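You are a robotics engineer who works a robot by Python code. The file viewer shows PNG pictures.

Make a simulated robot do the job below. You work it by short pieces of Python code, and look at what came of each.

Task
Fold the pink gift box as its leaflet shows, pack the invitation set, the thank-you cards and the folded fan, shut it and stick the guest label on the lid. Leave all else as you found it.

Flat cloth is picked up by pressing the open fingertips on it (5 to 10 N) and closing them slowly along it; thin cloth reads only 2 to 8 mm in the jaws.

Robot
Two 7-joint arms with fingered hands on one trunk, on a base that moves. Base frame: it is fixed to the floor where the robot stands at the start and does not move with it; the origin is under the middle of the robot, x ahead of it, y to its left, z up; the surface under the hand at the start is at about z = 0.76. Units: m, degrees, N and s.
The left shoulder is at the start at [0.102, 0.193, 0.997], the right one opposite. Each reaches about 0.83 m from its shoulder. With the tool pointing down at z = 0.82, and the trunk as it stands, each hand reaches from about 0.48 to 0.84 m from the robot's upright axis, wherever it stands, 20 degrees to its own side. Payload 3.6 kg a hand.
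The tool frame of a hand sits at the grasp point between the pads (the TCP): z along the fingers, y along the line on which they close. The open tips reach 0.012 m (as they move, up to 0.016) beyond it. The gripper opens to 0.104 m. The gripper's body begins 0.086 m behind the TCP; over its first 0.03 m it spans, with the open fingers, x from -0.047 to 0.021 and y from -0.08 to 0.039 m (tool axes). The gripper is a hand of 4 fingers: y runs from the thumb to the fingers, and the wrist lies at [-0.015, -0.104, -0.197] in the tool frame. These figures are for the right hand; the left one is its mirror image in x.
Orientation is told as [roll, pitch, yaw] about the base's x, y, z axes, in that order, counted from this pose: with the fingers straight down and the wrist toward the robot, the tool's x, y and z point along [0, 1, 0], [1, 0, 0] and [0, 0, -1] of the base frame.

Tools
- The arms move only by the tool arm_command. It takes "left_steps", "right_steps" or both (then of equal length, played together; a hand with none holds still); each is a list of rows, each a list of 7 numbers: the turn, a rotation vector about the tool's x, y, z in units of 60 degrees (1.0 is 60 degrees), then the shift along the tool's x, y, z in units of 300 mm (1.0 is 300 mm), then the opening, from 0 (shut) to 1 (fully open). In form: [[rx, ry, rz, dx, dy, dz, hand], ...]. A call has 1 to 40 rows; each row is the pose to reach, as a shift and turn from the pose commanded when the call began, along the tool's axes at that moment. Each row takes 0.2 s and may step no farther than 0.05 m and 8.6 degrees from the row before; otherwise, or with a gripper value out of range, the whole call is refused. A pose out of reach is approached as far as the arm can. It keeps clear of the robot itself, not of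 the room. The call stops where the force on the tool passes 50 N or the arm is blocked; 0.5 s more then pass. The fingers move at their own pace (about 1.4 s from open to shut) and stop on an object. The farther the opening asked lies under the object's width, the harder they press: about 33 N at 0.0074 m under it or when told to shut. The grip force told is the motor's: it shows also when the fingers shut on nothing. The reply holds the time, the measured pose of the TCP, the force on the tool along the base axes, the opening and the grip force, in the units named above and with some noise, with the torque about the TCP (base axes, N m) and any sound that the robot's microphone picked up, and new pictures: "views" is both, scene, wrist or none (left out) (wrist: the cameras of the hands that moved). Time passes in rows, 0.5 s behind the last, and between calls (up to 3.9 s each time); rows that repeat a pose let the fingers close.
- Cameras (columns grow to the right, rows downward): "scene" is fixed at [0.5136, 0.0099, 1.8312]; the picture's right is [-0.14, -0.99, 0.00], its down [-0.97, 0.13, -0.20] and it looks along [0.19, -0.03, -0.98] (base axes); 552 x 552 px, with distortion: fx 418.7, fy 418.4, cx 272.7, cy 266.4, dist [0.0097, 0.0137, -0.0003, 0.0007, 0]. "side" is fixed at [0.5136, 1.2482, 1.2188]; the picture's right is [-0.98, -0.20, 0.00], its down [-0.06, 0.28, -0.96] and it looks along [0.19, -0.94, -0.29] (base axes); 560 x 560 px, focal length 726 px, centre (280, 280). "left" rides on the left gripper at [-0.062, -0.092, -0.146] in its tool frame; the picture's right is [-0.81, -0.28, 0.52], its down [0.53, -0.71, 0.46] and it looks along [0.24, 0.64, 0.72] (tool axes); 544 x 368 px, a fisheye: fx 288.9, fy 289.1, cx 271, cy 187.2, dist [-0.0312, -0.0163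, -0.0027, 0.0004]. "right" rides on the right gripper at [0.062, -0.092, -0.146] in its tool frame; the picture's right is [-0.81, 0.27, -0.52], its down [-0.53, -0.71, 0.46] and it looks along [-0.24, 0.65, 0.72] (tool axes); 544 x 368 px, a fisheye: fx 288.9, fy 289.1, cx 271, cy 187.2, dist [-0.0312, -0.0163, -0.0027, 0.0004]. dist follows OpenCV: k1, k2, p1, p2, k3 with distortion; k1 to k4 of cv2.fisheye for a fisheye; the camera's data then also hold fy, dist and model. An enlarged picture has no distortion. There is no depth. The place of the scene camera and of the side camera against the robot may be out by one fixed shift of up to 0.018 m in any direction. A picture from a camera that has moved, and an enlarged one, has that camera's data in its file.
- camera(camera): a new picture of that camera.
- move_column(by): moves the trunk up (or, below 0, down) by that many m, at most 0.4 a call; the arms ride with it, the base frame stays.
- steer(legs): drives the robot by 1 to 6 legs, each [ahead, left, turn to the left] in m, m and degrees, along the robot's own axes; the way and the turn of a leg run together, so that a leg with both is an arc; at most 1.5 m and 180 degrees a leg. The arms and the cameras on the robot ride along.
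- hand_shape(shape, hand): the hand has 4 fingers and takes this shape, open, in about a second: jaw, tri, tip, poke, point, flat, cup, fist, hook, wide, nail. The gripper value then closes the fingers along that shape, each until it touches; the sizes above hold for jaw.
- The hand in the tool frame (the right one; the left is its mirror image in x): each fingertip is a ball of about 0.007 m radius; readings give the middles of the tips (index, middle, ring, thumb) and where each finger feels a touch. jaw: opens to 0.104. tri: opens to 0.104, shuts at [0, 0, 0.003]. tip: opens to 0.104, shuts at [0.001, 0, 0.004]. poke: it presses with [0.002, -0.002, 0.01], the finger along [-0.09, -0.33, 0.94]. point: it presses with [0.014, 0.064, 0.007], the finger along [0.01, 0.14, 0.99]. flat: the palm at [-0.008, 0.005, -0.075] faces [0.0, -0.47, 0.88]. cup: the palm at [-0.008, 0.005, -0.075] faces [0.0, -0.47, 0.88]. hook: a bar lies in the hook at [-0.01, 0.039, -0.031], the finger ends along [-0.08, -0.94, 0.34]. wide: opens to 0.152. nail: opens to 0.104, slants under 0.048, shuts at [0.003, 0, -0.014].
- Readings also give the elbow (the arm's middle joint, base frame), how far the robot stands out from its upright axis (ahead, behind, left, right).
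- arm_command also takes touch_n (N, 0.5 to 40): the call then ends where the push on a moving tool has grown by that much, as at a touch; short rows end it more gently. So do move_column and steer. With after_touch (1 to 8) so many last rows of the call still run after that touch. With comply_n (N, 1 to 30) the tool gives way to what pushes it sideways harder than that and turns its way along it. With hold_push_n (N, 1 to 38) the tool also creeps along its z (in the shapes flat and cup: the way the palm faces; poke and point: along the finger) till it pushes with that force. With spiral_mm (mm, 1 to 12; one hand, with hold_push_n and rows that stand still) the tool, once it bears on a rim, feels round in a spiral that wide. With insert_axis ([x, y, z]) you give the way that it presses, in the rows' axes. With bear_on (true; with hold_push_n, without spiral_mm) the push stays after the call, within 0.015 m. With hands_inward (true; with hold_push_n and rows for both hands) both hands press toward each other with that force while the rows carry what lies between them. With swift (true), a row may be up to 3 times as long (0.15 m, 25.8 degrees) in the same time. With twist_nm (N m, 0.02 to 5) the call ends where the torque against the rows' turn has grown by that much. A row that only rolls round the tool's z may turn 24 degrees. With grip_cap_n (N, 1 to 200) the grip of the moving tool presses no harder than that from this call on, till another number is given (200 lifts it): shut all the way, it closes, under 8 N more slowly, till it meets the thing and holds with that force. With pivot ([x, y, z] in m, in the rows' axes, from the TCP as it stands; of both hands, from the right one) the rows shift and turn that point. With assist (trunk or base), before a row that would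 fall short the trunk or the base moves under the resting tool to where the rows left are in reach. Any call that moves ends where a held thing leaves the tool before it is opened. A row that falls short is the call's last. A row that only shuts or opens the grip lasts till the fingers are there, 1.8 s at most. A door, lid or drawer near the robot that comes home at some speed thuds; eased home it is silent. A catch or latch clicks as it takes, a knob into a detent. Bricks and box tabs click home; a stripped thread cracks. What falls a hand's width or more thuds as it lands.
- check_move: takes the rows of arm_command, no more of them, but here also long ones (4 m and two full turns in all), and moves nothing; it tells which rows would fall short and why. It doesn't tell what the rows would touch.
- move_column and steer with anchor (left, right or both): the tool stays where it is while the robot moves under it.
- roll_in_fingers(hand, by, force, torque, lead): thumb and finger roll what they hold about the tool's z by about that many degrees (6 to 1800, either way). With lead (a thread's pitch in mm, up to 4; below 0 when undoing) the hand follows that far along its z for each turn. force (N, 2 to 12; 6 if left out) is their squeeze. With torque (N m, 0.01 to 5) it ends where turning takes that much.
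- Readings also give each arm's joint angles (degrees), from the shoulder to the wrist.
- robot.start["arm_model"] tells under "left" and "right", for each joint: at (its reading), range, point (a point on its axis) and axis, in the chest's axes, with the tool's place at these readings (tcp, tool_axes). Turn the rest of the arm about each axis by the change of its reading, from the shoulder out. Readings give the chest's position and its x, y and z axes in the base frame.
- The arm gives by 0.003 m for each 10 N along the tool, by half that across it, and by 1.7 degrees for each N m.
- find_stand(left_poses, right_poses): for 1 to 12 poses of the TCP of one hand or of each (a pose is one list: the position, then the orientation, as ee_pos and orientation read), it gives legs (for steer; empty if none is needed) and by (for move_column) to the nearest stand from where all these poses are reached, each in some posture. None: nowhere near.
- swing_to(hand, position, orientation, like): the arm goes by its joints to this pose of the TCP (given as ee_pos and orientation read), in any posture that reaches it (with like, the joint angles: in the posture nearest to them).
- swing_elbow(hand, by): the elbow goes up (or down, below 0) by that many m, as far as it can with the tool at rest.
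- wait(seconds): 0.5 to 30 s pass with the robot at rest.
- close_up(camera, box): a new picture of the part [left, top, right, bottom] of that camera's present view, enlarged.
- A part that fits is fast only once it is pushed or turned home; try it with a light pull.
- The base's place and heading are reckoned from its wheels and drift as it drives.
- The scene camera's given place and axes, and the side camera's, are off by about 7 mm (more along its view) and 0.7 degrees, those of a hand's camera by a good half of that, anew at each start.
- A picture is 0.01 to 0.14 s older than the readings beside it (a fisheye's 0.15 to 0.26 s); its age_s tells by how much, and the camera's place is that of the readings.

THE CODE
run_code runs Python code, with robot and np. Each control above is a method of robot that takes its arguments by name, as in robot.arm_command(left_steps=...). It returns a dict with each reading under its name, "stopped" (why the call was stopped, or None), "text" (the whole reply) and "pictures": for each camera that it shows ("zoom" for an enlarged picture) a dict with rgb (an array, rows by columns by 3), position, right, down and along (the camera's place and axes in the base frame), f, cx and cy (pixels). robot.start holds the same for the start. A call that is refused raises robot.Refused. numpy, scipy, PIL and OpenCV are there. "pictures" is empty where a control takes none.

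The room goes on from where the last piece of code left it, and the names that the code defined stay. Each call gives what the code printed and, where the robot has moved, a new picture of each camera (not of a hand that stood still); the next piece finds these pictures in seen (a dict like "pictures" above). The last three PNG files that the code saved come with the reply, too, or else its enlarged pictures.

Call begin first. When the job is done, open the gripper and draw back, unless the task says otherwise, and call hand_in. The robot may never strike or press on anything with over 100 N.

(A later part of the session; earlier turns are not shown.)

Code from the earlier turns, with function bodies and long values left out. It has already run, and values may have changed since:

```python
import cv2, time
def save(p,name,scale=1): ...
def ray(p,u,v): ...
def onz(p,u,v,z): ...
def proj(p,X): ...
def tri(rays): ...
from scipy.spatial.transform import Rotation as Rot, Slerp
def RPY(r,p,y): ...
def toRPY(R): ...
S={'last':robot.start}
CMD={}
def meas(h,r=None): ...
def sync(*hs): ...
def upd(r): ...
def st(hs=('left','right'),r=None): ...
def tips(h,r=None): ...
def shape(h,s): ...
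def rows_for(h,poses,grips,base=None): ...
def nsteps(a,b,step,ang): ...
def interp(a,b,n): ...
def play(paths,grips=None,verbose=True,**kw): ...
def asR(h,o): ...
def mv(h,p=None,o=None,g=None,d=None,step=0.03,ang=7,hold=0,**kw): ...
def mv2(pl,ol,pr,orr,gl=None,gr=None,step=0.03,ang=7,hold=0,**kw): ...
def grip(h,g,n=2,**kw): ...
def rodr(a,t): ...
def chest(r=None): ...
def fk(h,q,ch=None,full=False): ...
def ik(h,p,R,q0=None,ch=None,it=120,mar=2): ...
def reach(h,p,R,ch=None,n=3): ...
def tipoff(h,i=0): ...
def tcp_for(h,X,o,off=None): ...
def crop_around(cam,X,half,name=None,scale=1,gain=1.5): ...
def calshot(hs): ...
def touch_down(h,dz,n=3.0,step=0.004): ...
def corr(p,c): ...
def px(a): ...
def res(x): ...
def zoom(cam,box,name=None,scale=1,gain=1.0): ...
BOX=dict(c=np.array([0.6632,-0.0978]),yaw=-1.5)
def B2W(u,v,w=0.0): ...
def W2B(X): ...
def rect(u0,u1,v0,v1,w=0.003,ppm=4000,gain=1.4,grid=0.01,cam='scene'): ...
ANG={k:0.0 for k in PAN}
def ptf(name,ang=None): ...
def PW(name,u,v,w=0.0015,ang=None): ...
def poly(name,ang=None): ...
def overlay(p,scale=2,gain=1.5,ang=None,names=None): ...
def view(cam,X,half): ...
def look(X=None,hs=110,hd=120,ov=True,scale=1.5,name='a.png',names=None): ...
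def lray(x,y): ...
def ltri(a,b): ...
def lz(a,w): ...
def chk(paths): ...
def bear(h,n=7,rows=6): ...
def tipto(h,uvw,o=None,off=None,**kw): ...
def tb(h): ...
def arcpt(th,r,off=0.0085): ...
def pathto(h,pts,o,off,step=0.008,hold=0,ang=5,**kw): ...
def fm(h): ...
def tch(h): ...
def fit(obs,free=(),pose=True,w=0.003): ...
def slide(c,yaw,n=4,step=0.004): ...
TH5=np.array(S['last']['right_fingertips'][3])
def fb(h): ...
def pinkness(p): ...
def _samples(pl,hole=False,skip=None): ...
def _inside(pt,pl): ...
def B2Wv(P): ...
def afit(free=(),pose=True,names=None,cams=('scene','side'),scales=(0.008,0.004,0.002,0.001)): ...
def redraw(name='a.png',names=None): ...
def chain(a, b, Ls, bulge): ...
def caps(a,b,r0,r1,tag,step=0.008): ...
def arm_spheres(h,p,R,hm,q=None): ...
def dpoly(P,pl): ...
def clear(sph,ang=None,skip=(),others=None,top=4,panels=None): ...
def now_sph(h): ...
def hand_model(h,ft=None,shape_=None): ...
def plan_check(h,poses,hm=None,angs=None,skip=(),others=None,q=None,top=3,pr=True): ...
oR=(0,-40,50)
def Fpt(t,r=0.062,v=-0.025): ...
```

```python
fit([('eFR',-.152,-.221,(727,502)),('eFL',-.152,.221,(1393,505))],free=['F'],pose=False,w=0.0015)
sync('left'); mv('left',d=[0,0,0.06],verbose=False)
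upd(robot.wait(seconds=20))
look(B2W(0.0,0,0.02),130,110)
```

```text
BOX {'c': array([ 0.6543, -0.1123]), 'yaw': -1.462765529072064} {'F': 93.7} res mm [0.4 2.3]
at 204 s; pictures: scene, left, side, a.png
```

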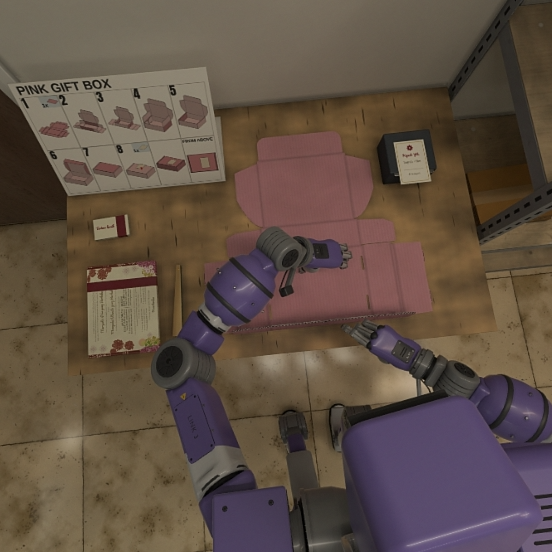

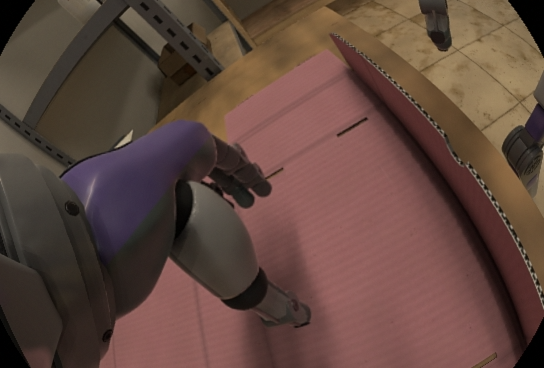

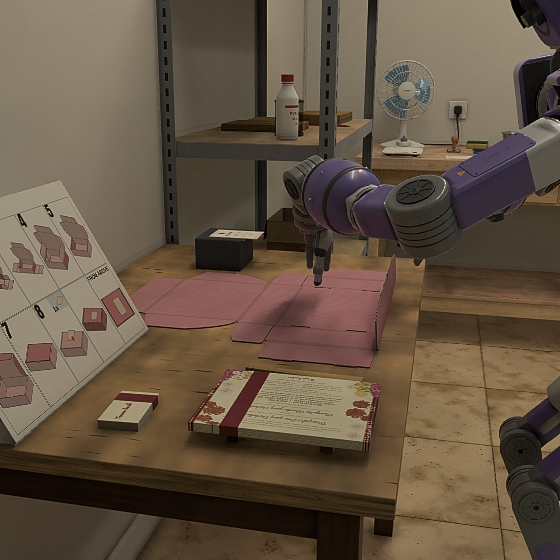

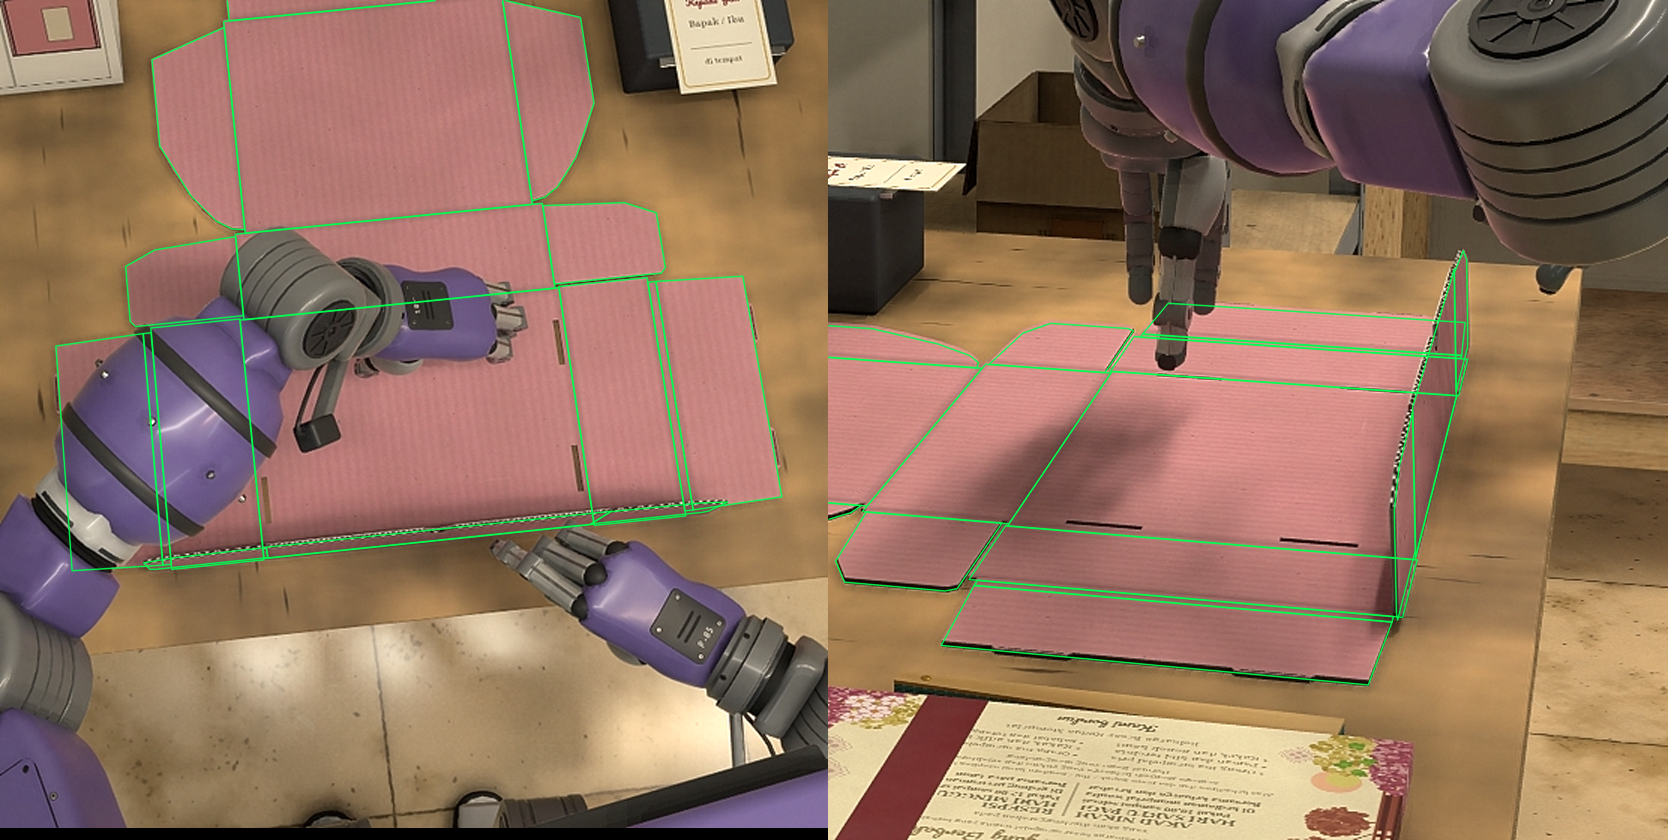

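```python
FT={'point':np.array([[0.0136,0.0635,0.0],[-0.0098,-0.0072,-0.0575],[-0.0255,-0.0093,-0.0625],[0.0175,0.030,-0.027]]),
'poke':np.array([[0.0016,0,0.0031],[-0.0101,-0.003,-0.0478],[-0.0246,-0.0087,-0.0545],[0.0061,-0.0028,-0.0411]])}
def jawft(g): w=0.0075+0.052*g; return np.array([[0.006,w,0.003],[-0.011,w,0.004],[-0.028,w+.001,0],[0,-w,0.002]])
def tipft(g): w=0.007+0.052*g; return np.array([[0.0004,w,0.0035],[-0.009,-0.004,-0.047],[-0.025,-0.007,-0.0546],[0.0003,-w-.001,0.003]])
def mir(h,ft):
    ft=np.array(ft,float).copy()
    if h=='left': ft[...,0]*=-1
    return ft
def HM(h,ft): return hand_model(h,mir(h,ft),'x')
def chest_at(dz=0,dx=0):
    cp,cR=chest(); pitch=np.arcsin(cR[2,0])-np.radians(4.5)*dz/0.08
    return cp+np.array([dx-0.016*dz/0.08,0,dz*0.96]),Rot.from_euler('y',-pitch).as_matrix()
print(chest(),chest_at(0))
def search(h,X,ft,fi,ang,grid,skip,ch=None,others=None,top=4,q0=None,soft=None,cap=0.012):
    hm=HM(h,ft); off=mir(h,ft)[fi]; out=[]
    for o in grid:
        R=RPY(*o); p=X-R@off
        c=clear(arm_spheres(h,p,R,hm),ang,skip,others,2)
        out.append((min(c[0][0],cap),o,p,R,c))
    out.sort(key=lambda x:-x[0]); res=[]
    for sc,o,p,R,c in out:
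        if sc<-0.004 or len(res)>=top: break
        q,e=ik(h,p,R,q0 if q0 is not None else [70,35,-55,80,60,-55,-10],ch,it=50,mar=4)
        if e<1e-3: res.append((o,q.round(0),c))
    return res
BOX0=dict(c=BOX['c'].copy(),yaw=BOX['yaw'])
BOX['c']=np.array([0.625,-0.112])
for dz in (0,-0.08):
  for th in (18,40,65,90,130):
    ang=dict(ANG,B=th,wL=8); X=PW('wL',0.097+0.125,0.150,-0.0075,ang)
    grid=[(ro,pi,ya) for ya in (-90,-75,-60,-45) for pi in (-60,-45,-30) for ro in (0,)]
    rs=search('left',X,FT['point'],0,ang,grid,[('index2','wL'),('index1','wL')],chest_at(dz),top=12)
    print(dz,th,X,[(r[0],r[2][0]) for r in rs][:12])
BOX['c']=BOX0['c'].copy()
```

```text
(array([ 0.2259, -0.1128,  1.1654]), array([[ 0.8739,  0.0045,  0.4861],
       [-0.0039,  1.    , -0.0022],
       [-0.4861,  0.    ,  0.8739]])) (array([ 0.2259, -0.1128,  1.1654]), array([[ 0.8739,  0.    ,  0.4861],
       [ 0.    ,  1.    ,  0.    ],
       [-0.4861,  0.    ,  0.8739]]))
0 18 [0.8461 0.0334 0.7948] [((0, -30, -60), (0.014, 'middle0', 'wL')), ((0, -30, -45), (0.0062, 'thumb1', 'eBL'))]
0 40 [0.8246 0.0339 0.8374] [((0, -30, -60), (0.0124, 'index0', 'wL')), ((0, -30, -45), (0.0148, 'thumb2', 'wL')), ((0, -45, -60), (0.011, 'index0', 'wL')), ((0, -45, -45), (0.0074, 'thumb1', 'eBL'))]
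0 65 [0.7829 0.035  0.872 ] [((0, -45, -45), (0.0091, 'index0', 'wL')), ((0, -60, -45), (0.0074, 'wrist', 'fan')), ((0, -30, -45), (0.0071, 'index0', 'wL')), ((0, -45, -60), (0.0023, 'index0', 'wL')), ((0, -30, -60), (0.0019, 'index0', 'wL')), ((0, -30, -75), (-0.0038, 'index0', 'wL'))]
0 90 [0.7306 0.0363 0.8857] [((0, -30, -90), (0.0047, 'index0', 'wL')), ((0, -60, -45), (0.0028, 'index0', 'wL')), ((0, -60, -75), (0.0009, 'index0', 'wL')), ((0, -45, -45), (-0.0019, 'index0', 'wL')), ((0, -60, -60), (-0.0022, 'index0', 'wL')), ((0, -30, -75), (-0.0023, 'index0', 'wL')), ((0, -45, -75), (-0.0028, 'index0', 'wL'))]
0 130 [0.6491 0.0384 0.8595] [((0, -45, -90), (0.0148, 'thumb2', 'wL')), ((0, -30, -90), (0.0144, 'thumb2', 'wL')), ((0, -45, -75), (0.0089, 'thumb2', 'wL')), ((0, -30, -75), (0.0058, 'thumb2', 'wL')), ((0, -45, -60), (0.0052, 'thumb2', 'wL')), ((0, -45, -45), (0.0, 'index0', 'wL')), ((0, -30, -45), (0.0, 'thumb2', 'wL')), ((0, -30, -60), (-0.0024, 'thumb2', 'wL'))]
-0.08 18 [0.8461 0.0334 0.7948] [((0, -30, -60), (0.014, 'middle0', 'wL')), ((0, -30, -45), (0.0062, 'thumb1', 'eBL'))]
-0.08 40 [0.8246 0.0339 0.8374] [((0, -30, -60), (0.0124, 'index0', 'wL')), ((0, -30, -45), (0.0148, 'thumb2', 'wL')), ((0, -45, -60), (0.011, 'index0', 'wL')), ((0, -30, -75), (0.0084, 'index0', 'wL')), ((0, -45, -45), (0.0074, 'thumb1', 'eBL'))]
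-0.08 65 [0.7829 0.035  0.872 ] [((0, -45, -45), (0.0091, 'index0', 'wL')), ((0, -60, -45), (0.0074, 'wrist', 'fan')), ((0, -30, -45), (0.0071, 'index0', 'wL')), ((0, -45, -60), (0.0023, 'index0', 'wL')), ((0, -30, -60), (0.0019, 'index0', 'wL')), ((0, -30, -75), (-0.0038, 'index0', 'wL'))]
-0.08 90 [0.7306 0.0363 0.8857] [((0, -45, -90), (0.0057, 'index0', 'wL')), ((0, -60, -90), (0.0051, 'wrist', 'inv')), ((0, -30, -90), (0.0047, 'index0', 'wL')), ((0, -60, -45), (0.0028, 'index0', 'wL')), ((0, -60, -75), (0.0009, 'index0', 'wL')), ((0, -45, -45), (-0.0019, 'index0', 'wL')), ((0, -60, -60), (-0.0022, 'index0', 'wL')), ((0, -30, -75), (-0.0023, 'index0', 'wL')), ((0, -45, -75), (-0.0028, 'index0', 'wL'))]
-0.08 130 [0.6491 0.0384 0.8595] [((0, -45, -90), (0.0148, 'thumb2', 'wL')), ((0, -30, -90), (0.0144, 'thumb2', 'wL')), ((0, -45, -75), (0.0089, 'thumb2', 'wL')), ((0, -30, -75), (0.0058, 'thumb2', 'wL')), ((0, -45, -60), (0.0052, 'thumb2', 'wL')), ((0, -45, -45), (0.0, 'index0', 'wL')), ((0, -30, -45), (0.0, 'thumb2', 'wL')), ((0, -30, -60), (-0.0024, 'thumb2', 'wL'))]
at 204 s; pictures: none, as the robot has not moved
```

```python
hmj=HM('right',jawft(1.0))
for X,lab in [(B2W(-0.095,0.05,0.045),'pinch'),(B2W(-0.125,0.05,0.125),'lifted'),(B2W(-0.105,0.07,0.013),'hold')]:
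    for o in [(0,0,0),(0,-15,0),(0,-25,0),(0,0,25),(0,0,40),(0,-15,20)]:
        q,e=ik('right',X,RPY(*o),[60,40,-55,120,10,-70,60]); print(lab,o,round(e,4),q.round(0),fk('right',q,full=True)[2][3].round(2))
```

```text
pinch (0, 0, 0) 0.0 [  59.   11.  -69.  120.   -3. -107.   68.] [ 0.41 -0.34  0.89]
pinch (0, -15, 0) 0.0001 [  53.   13.  -75.  122.  -24. -101.   68.] [ 0.37 -0.35  0.87]
pinch (0, -25, 0) 0.0001 [ 48.  14. -78. 121. -39. -95.  70.] [ 0.35 -0.35  0.86]
pinch (0, 0, 25) 0.0003 [ 64.  20. -69. 124.  12. -91.  52.] [ 0.42 -0.39  0.91]
pinch (0, 0, 40) 0.0 [ 68.  25. -70. 123.  23. -80.  41.] [ 0.43 -0.41  0.93]
pinch (0, -15, 20) 0.0 [ 55.  23. -73. 128. -12. -84.  58.] [ 0.38 -0.4   0.89]
lifted (0, 0, 0) 0.0002 [ 104.   11.  -95.  131.   40. -110.  112.] [ 0.54 -0.34  1.07]
lifted (0, -15, 0) 0.0 [  41.    0.  -65.  134.  -38. -109.   44.] [ 0.32 -0.28  0.85]
lifted (0, -25, 0) 0.0001 [  54.    8.  -81.  134.  -38. -113.   62.] [ 0.38 -0.32  0.87]
lifted (0, 0, 25) 0.0 [  70.   15.  -66.  135.   19. -108.   56.] [ 0.45 -0.36  0.93]
lifted (0, 0, 40) 0.0 [ 73.  21. -66. 135.  30. -96.  46.] [ 0.46 -0.4   0.95]
lifted (0, -15, 20) 0.0 [  61.   18.  -73.  141.   -7. -103.   56.] [ 0.41 -0.37  0.9 ]
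hold (0, 0, 0) 0.0 [  56.    8.  -71.  115.   -7. -103.   69.] [ 0.39 -0.32  0.88]
hold (0, -15, 0) 0.0 [ 49.  10. -77. 116. -29. -97.  71.] [ 0.36 -0.33  0.87]
hold (0, -25, 0) 0.0 [ 45.  11. -79. 114. -43. -92.  73.] [ 0.33 -0.34  0.86]
hold (0, 0, 25) 0.0 [ 61.  17. -72. 119.   7. -87.  53.] [ 0.41 -0.37  0.9 ]
hold (0, 0, 40) 0.0002 [ 65.  22. -73. 119.  17. -77.  42.] [ 0.42 -0.4   0.92]
hold (0, -15, 20) 0.0 [ 51.  20. -75. 122. -17. -80.  60.] [ 0.36 -0.39  0.88]
at 204 s; pictures: none, as the robot has not moved
```

```python
mv2([0.70,0.05,0.93],(0,-10,-30),[0.62,-0.25,0.93],(0,-10,20),verbose=False)
shape('left','point'); shape('right','point')
r=upd(robot.steer(legs=[[0.0,0.06,-20]])); sync(); print(r['robot x, y, heading'],r['chest position'],r['stands out'],r['stopped'])
def calpose(Xl,Xr,ol,orr):
    mv2(tcp_for('left',Xl,ol,mir('left',FT['point'])[0]),ol,tcp_for('right',Xr,orr,FT['point'][0]),orr,hold=2)
    ims=[]; global CALN; CALN=[]
    for h in ('left','right'):
        X=tips(h)[0]
        for cam in ('scene','side'):
            p=view(cam,X,40); u,v=proj(p,X); im=np.clip(p['rgb']*1.8,0,255).astype(np.uint8).copy()
            u0,v0=int(u)-100,int(v)-100
            w=cv2.resize(cv2.copyMakeBorder(im,200,200,200,200,0)[v0+200:v0+400,u0+200:u0+400],(400,400),interpolation=cv2.INTER_CUBIC)
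            c=(int((u-u0+.5)*2),int((v-v0+.5)*2)); rad=0.007*p['f']*2/((X-p['position'])@p['along'])
            cv2.drawMarker(w,c,(0,255,0),cv2.MARKER_CROSS,10,1); cv2.circle(w,c,int(rad),(0,255,0),1)
            CALN.append(dict(cam=cam,p=p,X=X,u0=u0,v0=v0)); ims.append(w)
    save(np.hstack(ims),'a.png')
calpose([0.80,0.10,0.87],[0.66,-0.24,0.90],(0,-15,-15),(0,-15,0))
```

```text
[0.182, -0.0561, -20.8] [0.2343, -0.0733, 1.165] [0.572, 0.261, 0.446, 0.533] None
left p [0.7428 0.1304 0.853 ] o [-0.1, -15.0, -15.1] F [0.3, 0.3, -0.7] M [-0.01, 0.02, 0.0] w 0.0 gf 0.0 q [40.0, 93.8, -43.8, 126.1, 8.7, -38.0, 89.2]
right p [ 0.5978 -0.2535  0.884 ] o [-0.1, -14.8, 0.0] F [0.2, -0.6, -0.8] M [0.01, 0.03, -0.03] w 0.0958 gf 0.0 q [53.5, 30.3, -43.8, 134.6, 11.8, -83.1, 38.3]
   >> left joints allow a turn about the tool's z of: [320.0, -120.0]
   >> right joints allow a turn about the tool's z of: [80.0, -250.0]
at 213 s; pictures: scene, right, left, side, a.png
```

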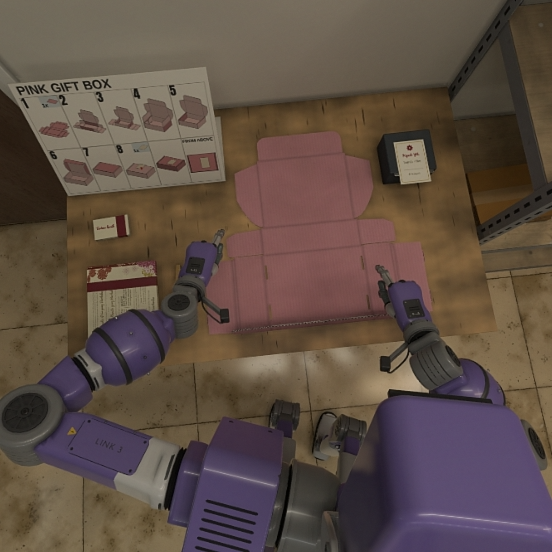

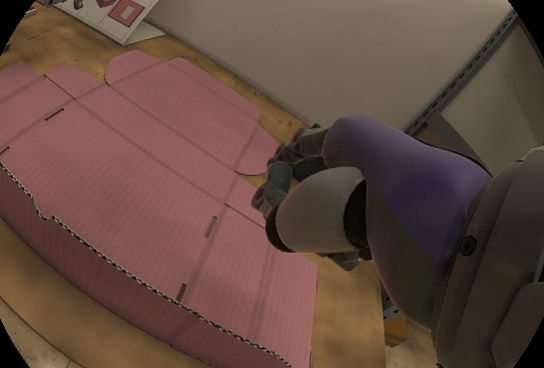

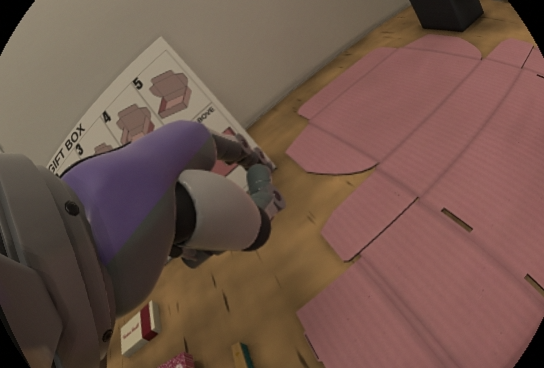

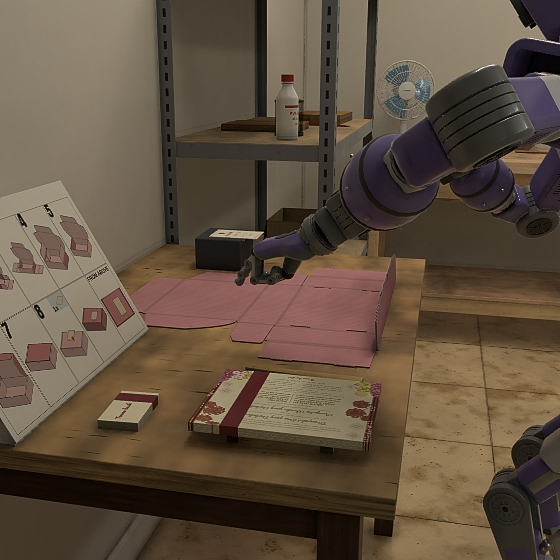

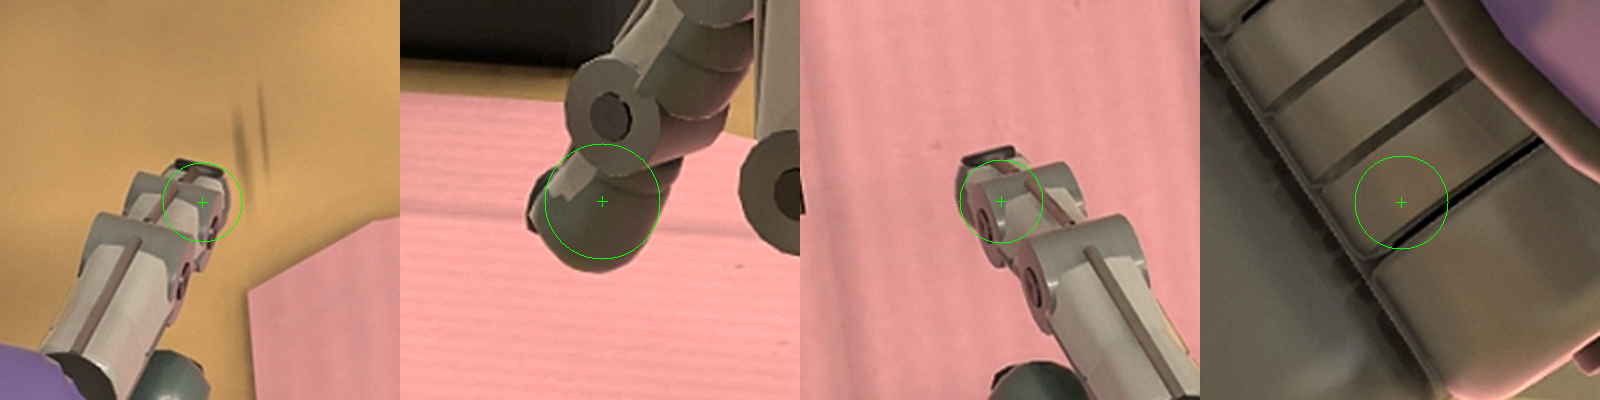

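```python
PT_L=mir('left',FT['point'])[0]
BOX['c']=np.array([0.644,-0.112]); q=np.array(S['last']['left_joint angles'])
for th,o in [(18,(0,-32,-62)),(40,(0,-35,-65)),(65,(0,-42,-70)),(90,(0,-45,-82)),(110,(0,-45,-88)),(130,(0,-45,-88))]:
    ang=dict(ANG,B=th,wL=8); X=PW('wL',0.097+0.125,0.150,-0.0075,ang)
    w,q=plan_check('left',[(X-RPY(*o)@PT_L,RPY(*o))],HM('left',FT['point']),[ang],[('index2','wL')],q=q)
BOX['c']=BOX0['c'].copy()
for X,lab in [(B2W(-0.095,0.055,0.045),'pinch'),(B2W(-0.105,0.055,0.135),'lifted'),(B2W(-0.09,0.07,0.013),'hold')]:
    for o in [(0,0,0),(0,-12,0),(0,0,20)]:
        q,e=ik('right',X,RPY(*o)); print(lab,o,round(e,4),q.round(0),fk('right',q,full=True)[2][3].round(2))
mv('left',tcp_for('left',B2W(0.17,0.25,0.07),(0,-32,-62),PT_L),(0,-32,-62))
shape('right','jaw')
mv('right',B2W(-0.094,0.055,0.11),(0,-8,-1.5),g=0.45,hold=2)
mv('right',B2W(-0.094,0.055,0.045),None,step=0.01); print(tb('right'))
look(B2W(0.05,0.05,0.02),130,120)
```

```text
0 ik0.0001 [ 64.  58. -56.  55. -16.  45.  72.] [(-0.0034, 'index1', 'wL'), (0.019, 'thumb1', 'eBL'), (0.021, 'middle1', 'table')]
0 ik0.0001 [ 62.  64. -54.  64. -14.  46.  72.] [(-0.0063, 'index1', 'wL'), (0.0228, 'index2', 'lid'), (0.0262, 'thumb1', 'eBL')]
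0 ik0.0002 [ 54.  68. -49.  71.  -5.  51.  65.] [(-0.0089, 'index1', 'wL'), (0.0228, 'index2', 'lid'), (0.0309, 'thumb1', 'eBL')]
0 ik0.0000 [ 55.  69. -50.  69.  -8.  65.  64.] [(0.0002, 'index1', 'wL'), (0.0228, 'index2', 'lid'), (0.0361, 'thumb1', 'eBL')]
0 ik0.0000 [ 52.  71. -50.  73.  -8.  69.  61.] [(0.0063, 'index1', 'wL'), (0.0228, 'index2', 'lid'), (0.0308, 'middle1', 'eBL')]
0 ik0.0000 [ 43.  74. -50.  79.  -3.  65.  53.] [(0.0106, 'index1', 'wL'), (0.0228, 'index2', 'lid'), (0.0255, 'middle1', 'eBL')]
pinch (0, 0, 0) 0.0 [ 51.   1. -67. 116.  -7. -99.  47.] [ 0.31 -0.28  0.87]
pinch (0, -12, 0) 0.0 [ 45.   5. -71. 120. -21. -89.  48.] [ 0.27 -0.29  0.86]
pinch (0, 0, 20) 0.0 [ 56.   7. -66. 118.   9. -89.  33.] [ 0.32 -0.32  0.88]
lifted (0, 0, 0) 0.0 [  43.  -15.  -56.  125.  -19. -113.   25.] [ 0.3  -0.19  0.87]
lifted (0, -12, 0) 0.0001 [  55.   -1.  -71.  130.  -15. -108.   46.] [ 0.33 -0.28  0.88]
lifted (0, 0, 20) 0.0 [  64.    1.  -62.  127.   16. -106.   36.] [ 0.37 -0.31  0.91]
hold (0, 0, 0) 0.0001 [ 49.  -1. -68. 110.  -9. -93.  48.] [ 0.3  -0.27  0.87]
hold (0, -12, 0) 0.0 [ 43.   3. -72. 113. -24. -83.  50.] [ 0.26 -0.28  0.85]
hold (0, 0, 20) 0.0 [ 54.   5. -68. 112.   6. -84.  33.] [ 0.31 -0.31  0.87]
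  [left off by 0.0666 m 30.2 deg]
left p [0.7727 0.151  0.8291] o [-1.7, -21.5, -32.9] F [-0.4, 0.0, -0.3] M [0.01, 0.03, 0.02] w 0.0 gf 0.1 q [53.6, 92.3, -62.0, 107.5, -53.2, -6.9, 137.7]
   >> left hand out of reach, approached as far as the arm can: row 4 (row 4: the arm can't take that pose from this posture; short by 0.012 m and 5.0 degrees)
   >> left joints allow a turn about the tool's z of: [0.0, 0.0]
right p [ 0.5624 -0.0562  0.8692] o [0.0, -7.9, -1.4] F [-0.5, 0.7, -0.1] M [0.03, 0.0, 0.01] w 0.0471 gf 0.0 q [54.4, -1.6, -68.6, 124.5, -12.1, -106.1, 46.9]
   >> right joints allow a turn about the tool's z of: [40.0, -260.0]
right p [ 0.5613 -0.0511  0.8054] o [0.0, -7.8, -1.3] F [-0.4, -0.5, 0.5] M [-0.02, 0.01, 0.01] w 0.0471 gf 0.0 q [50.0, 3.1, -72.4, 118.3, -15.4, -94.7, 51.7]
   >> right joints allow a turn about the tool's z of: [50.0, -260.0]
[[-0.0645  0.0641  0.0462]
 [-0.0638  0.048   0.047 ]
 [-0.0635  0.0314  0.0505]
 [-0.1246  0.059   0.0393]]
at 219 s; pictures: scene, right, left, side, a.png
```

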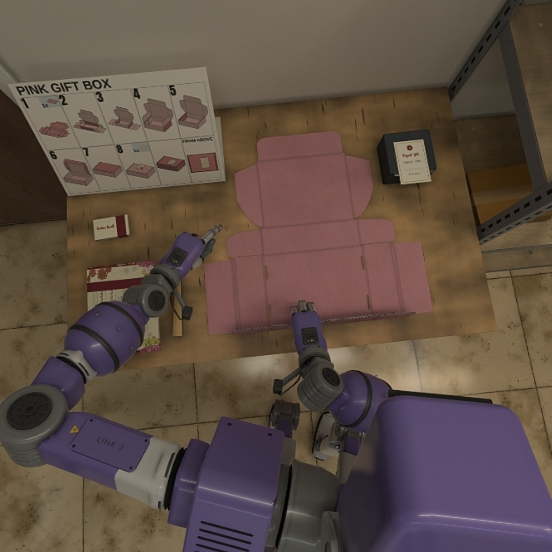

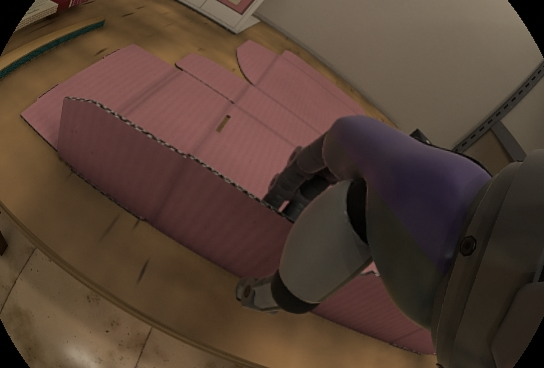

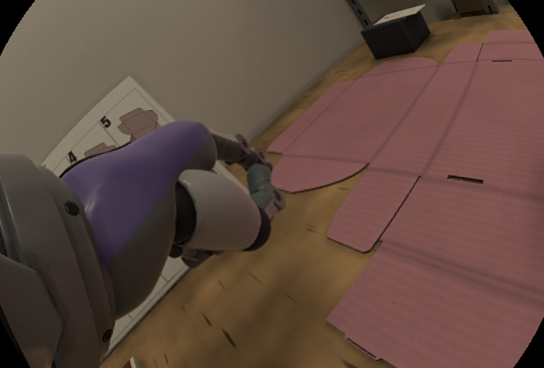

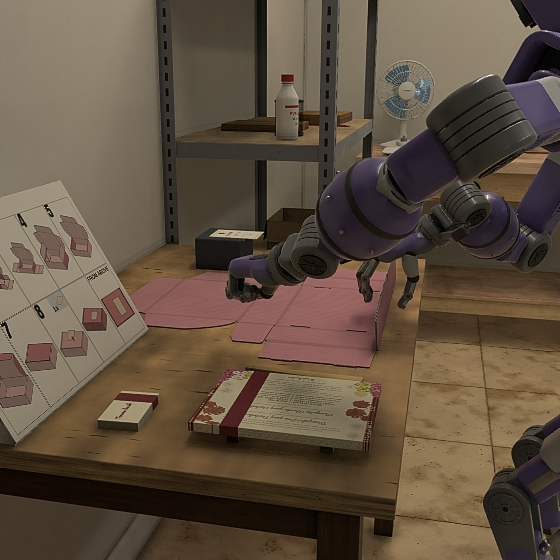

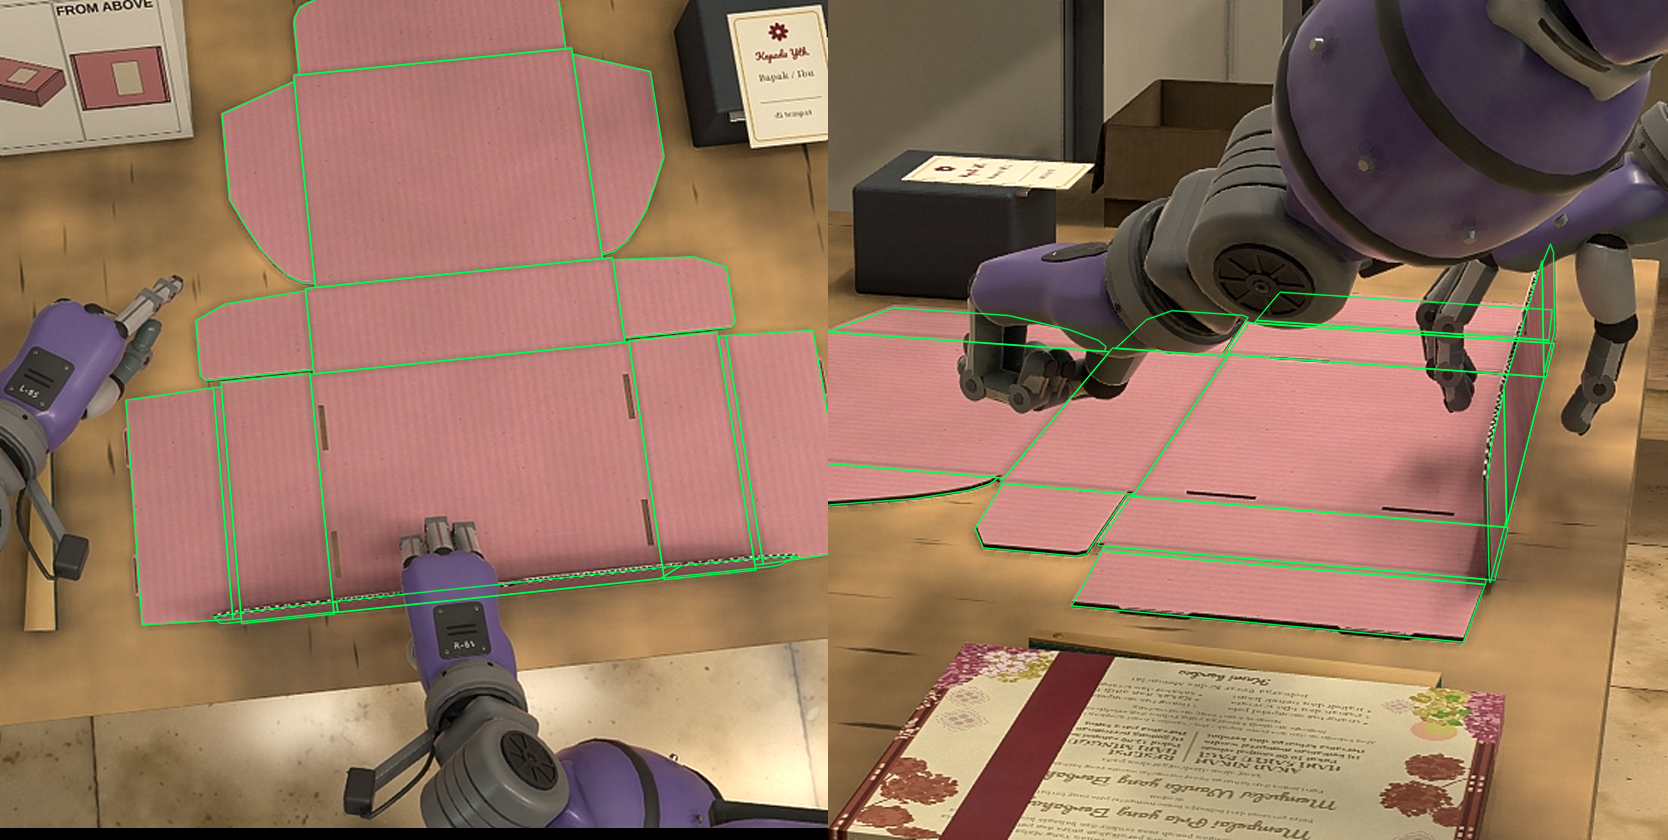

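```python
print(S['last']['left_elbow'])
mv('left',[0.76,0.16,0.88],(0,-8,-30),verbose=False)
r=upd(robot.swing_elbow(hand='left',by=-0.15)); sync('left'); st('left'); print(r['left_elbow'])
o=(0,-30,-62)
P=[(tcp_for('left',B2W(0.17,0.25,0.08),(0,-10,-62),PT_L),RPY(0,-10,-62)),(tcp_for('left',B2W(0.17,0.25,0.07),o,PT_L),RPY(*o)),(tcp_for('left',B2W(0.21,0.15,0.035),o,PT_L),RPY(*o))]
P+=[(tcp_for('left',B2W(0.15,0.15,0.11),(0,-42,-70),PT_L),RPY(0,-42,-70)),(tcp_for('left',B2W(0.10,0.15,0.125),(0,-42,-82),PT_L),RPY(0,-42,-82)),(tcp_for('left',B2W(0.01,0.15,0.10),(0,-42,-85),PT_L),RPY(0,-42,-85))]
chk({'left':P}); plan_check('left',P)
```

```text
[0.4505, 0.3873, 1.1492]
left p [0.7598 0.1602 0.8837] o [0.0, -8.3, -30.2] F [0.9, 0.0, -0.5] M [0.05, 0.03, 0.0] w 0.0 gf 0.0 q [93.7, 96.4, -84.1, 115.0, 67.8, -27.4, 21.9]
   >> left hand out of reach, approached as far as the arm can: row 1
[0.4241, 0.3957, 1.1591]
every row is in reach
left fingertips at the last pose, as now bent (base frame): [[0.667, 0.038, 0.858], [0.683, 0.13, 0.853], [0.698, 0.138, 0.856], [0.66, 0.081, 0.856]]
0 ik0.0001 [ 92.  80. -87.  73. 144. -44. -80.] [(0.0727, 'index2', 'table'), (0.0769, 'index2', 'eBL'), (0.0897, 'thumb1', 'fan')]
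1 ik0.0002 [  47.   69.  -36.   60.  158.  -54. -104.] [(0.0494, 'thumb0', 'fan'), (0.0577, 'middle1', 'table'), (0.0584, 'thumb0', 'inv')]
2 ik0.0000 [ 59.  55. -43.  56. 147. -46. -99.] [(0.0227, 'middle1', 'table'), (0.0245, 'index2', 'wL'), (0.0274, 'thumb1', 'eBL')]
3 ik0.0000 [  46.   63.  -32.   69.  160.  -53. -107.] [(0.0674, 'wrist', 'inv'), (0.0786, 'cam', 'fan'), (0.081, 'middle1', 'eBL')]
4 ik0.0000 [  48.   65.  -34.   69.  158.  -65. -107.] [(0.0815, 'wrist', 'inv'), (0.0936, 'cam', 'fan'), (0.0945, 'thumb0', 'iL')]
5 ik0.0001 [  20.   69.  -17.   85.  162.  -60. -115.] [(0.0564, 'wrist', 'inv'), (0.0686, 'cam', 'fan'), (0.0695, 'thumb0', 'iL')]
at 223 s; pictures: scene, left, side
```

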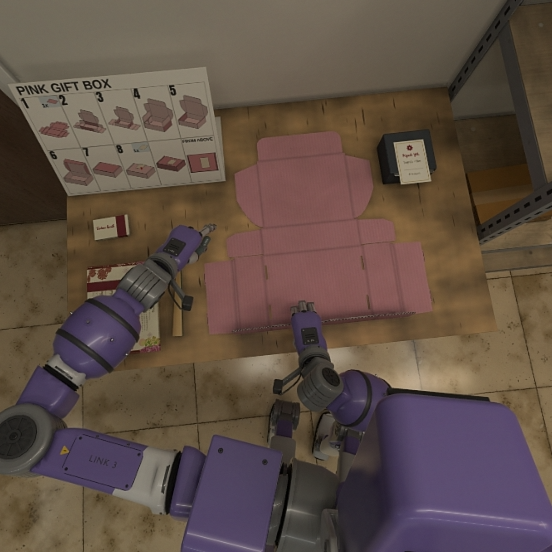

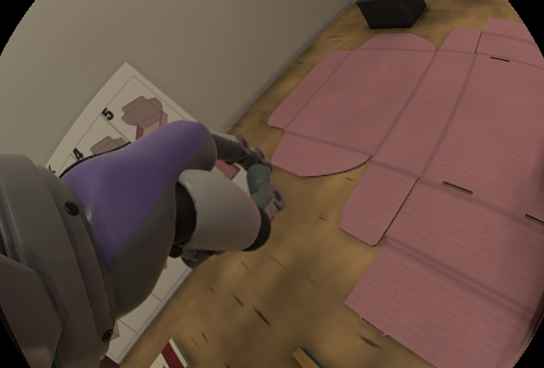

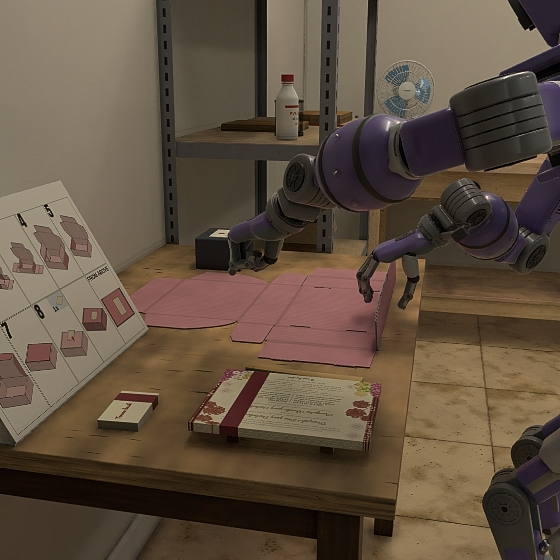

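```python
mv('left',*P[0],ang=4); print(S['last']['left_elbow'])
r=upd(robot.swing_elbow(hand='left',by=-0.10)); sync('left'); st('left'); print(r['left_elbow'])
mv('left',*P[1],ang=4); print(S['last']['left_elbow'])
```

```text
left p [0.8124 0.1957 0.8261] o [-0.1, -10.1, -62.0] F [0.0, 0.1, 0.0] M [-0.01, -0.02, 0.02] w 0.0 gf 0.0 q [88.0, 79.4, -82.1, 72.2, 143.5, -44.9, -80.1]
   >> left joints allow a turn about the tool's z of: [60.0, -20.0]
[0.4975, 0.3562, 1.1128]
left p [0.8134 0.1957 0.8252] o [-0.2, -10.0, -61.9] F [0.1, -0.7, -0.4] M [0.02, 0.02, -0.02] w 0.0 gf 0.0 q [41.4, 63.3, -6.6, 72.4, 104.4, -63.3, -64.4]
[0.4734, 0.3387, 1.0253]
left p [0.8152 0.1878 0.8007] o [0.4, -30.2, -62.1] F [0.3, 0.4, -0.6] M [-0.03, 0.01, 0.03] w 0.0 gf 0.1 q [37.0, 51.7, 5.5, 60.1, 118.1, -66.5, -88.1]
   >> left joints allow a turn about the tool's z of: [40.0, -40.0]
[0.4565, 0.3102, 0.9696]
at 229 s; pictures: scene, left, side
```

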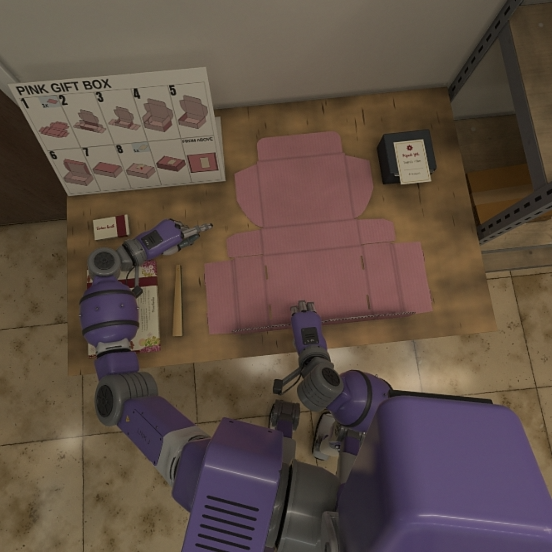

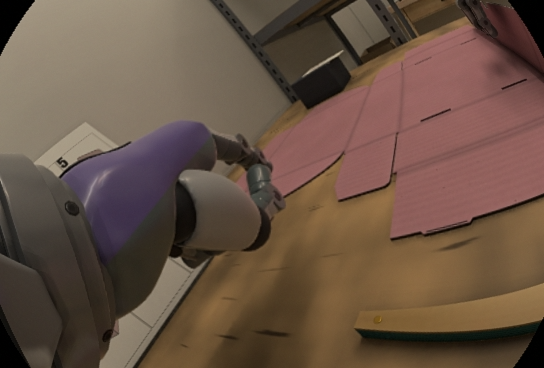

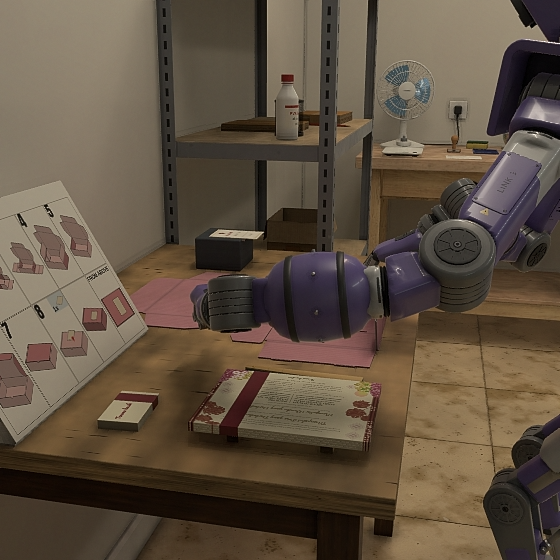

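```python
grip('right',0.0,n=4,grip_cap_n=10)
print(tb('right'))
p0=CMD['right'][0].copy()
mv('right',p0+[-0.006,0,0.035],(4,-4,-1.5),step=0.006,hold=2)
mv('right',p0+[-0.010,-0.005,0.075],(8,0,-1.5),step=0.006,hold=3)
look(B2W(0.1,0.05,0.02),150,140,ov=False)
zoom('left',[150,20,520,330],'b.png',1.5,1.5)
```

```text
right p [ 0.5597 -0.0511  0.8052] o [0.0, -7.8, -1.2] F [-0.1, 0.0, -0.6] M [-0.02, -0.01, 0.1] w 0.0 gf 10.2 q [50.5, 3.3, -72.8, 118.2, -15.0, -94.7, 52.2]
   >> right_touch: [[0.0048, 0.0004, 0.0028], [-0.0105, 0.0004, 0.004], [-0.0268, -0.0005, 0.0001], [-0.0001, -0.0028, 0.0036]]
   >> right joints allow a turn about the tool's z of: [50.0, -260.0]
[[-0.0912  0.0636  0.0436]
 [-0.0915  0.0484  0.0415]
 [-0.0914  0.0309  0.0466]
 [-0.1046  0.0588  0.042 ]]
right p [ 0.5554 -0.0515  0.8395] o [4.0, -4.5, -1.8] F [0.8, 0.4, -0.5] M [-0.03, -0.02, 0.05] w 0.0 gf 10.2 q [51.1, 1.3, -67.3, 123.2, -8.5, -100.7, 49.4]
   >> right_touch: [[0.0052, -0.0004, 0.0024], [-0.0095, -0.0011, 0.0031], [-0.027, -0.0009, -0.0008], [0.0005, -0.0032, 0.0035]]
   >> right joints allow a turn about the tool's z of: [40.0, -260.0]
right p [ 0.5493 -0.0564  0.8808] o [8.0, 0.6, -1.3] F [-0.3, -0.1, -0.7] M [0.0, -0.05, 0.06] w 0.0 gf 9.8 q [54.5, -1.5, -60.8, 127.2, 1.5, -109.2, 48.6]
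   >> right_touch: [[0.0068, 0.0, 0.0024], [-0.0113, -0.0009, 0.004], [-0.0274, -0.0011, -0.001], [0.0, -0.0031, 0.0031]]
   >> right joints allow a turn about the tool's z of: [10.0, -250.0]
at 236 s; pictures: scene, right, side, a.png, b.png
```

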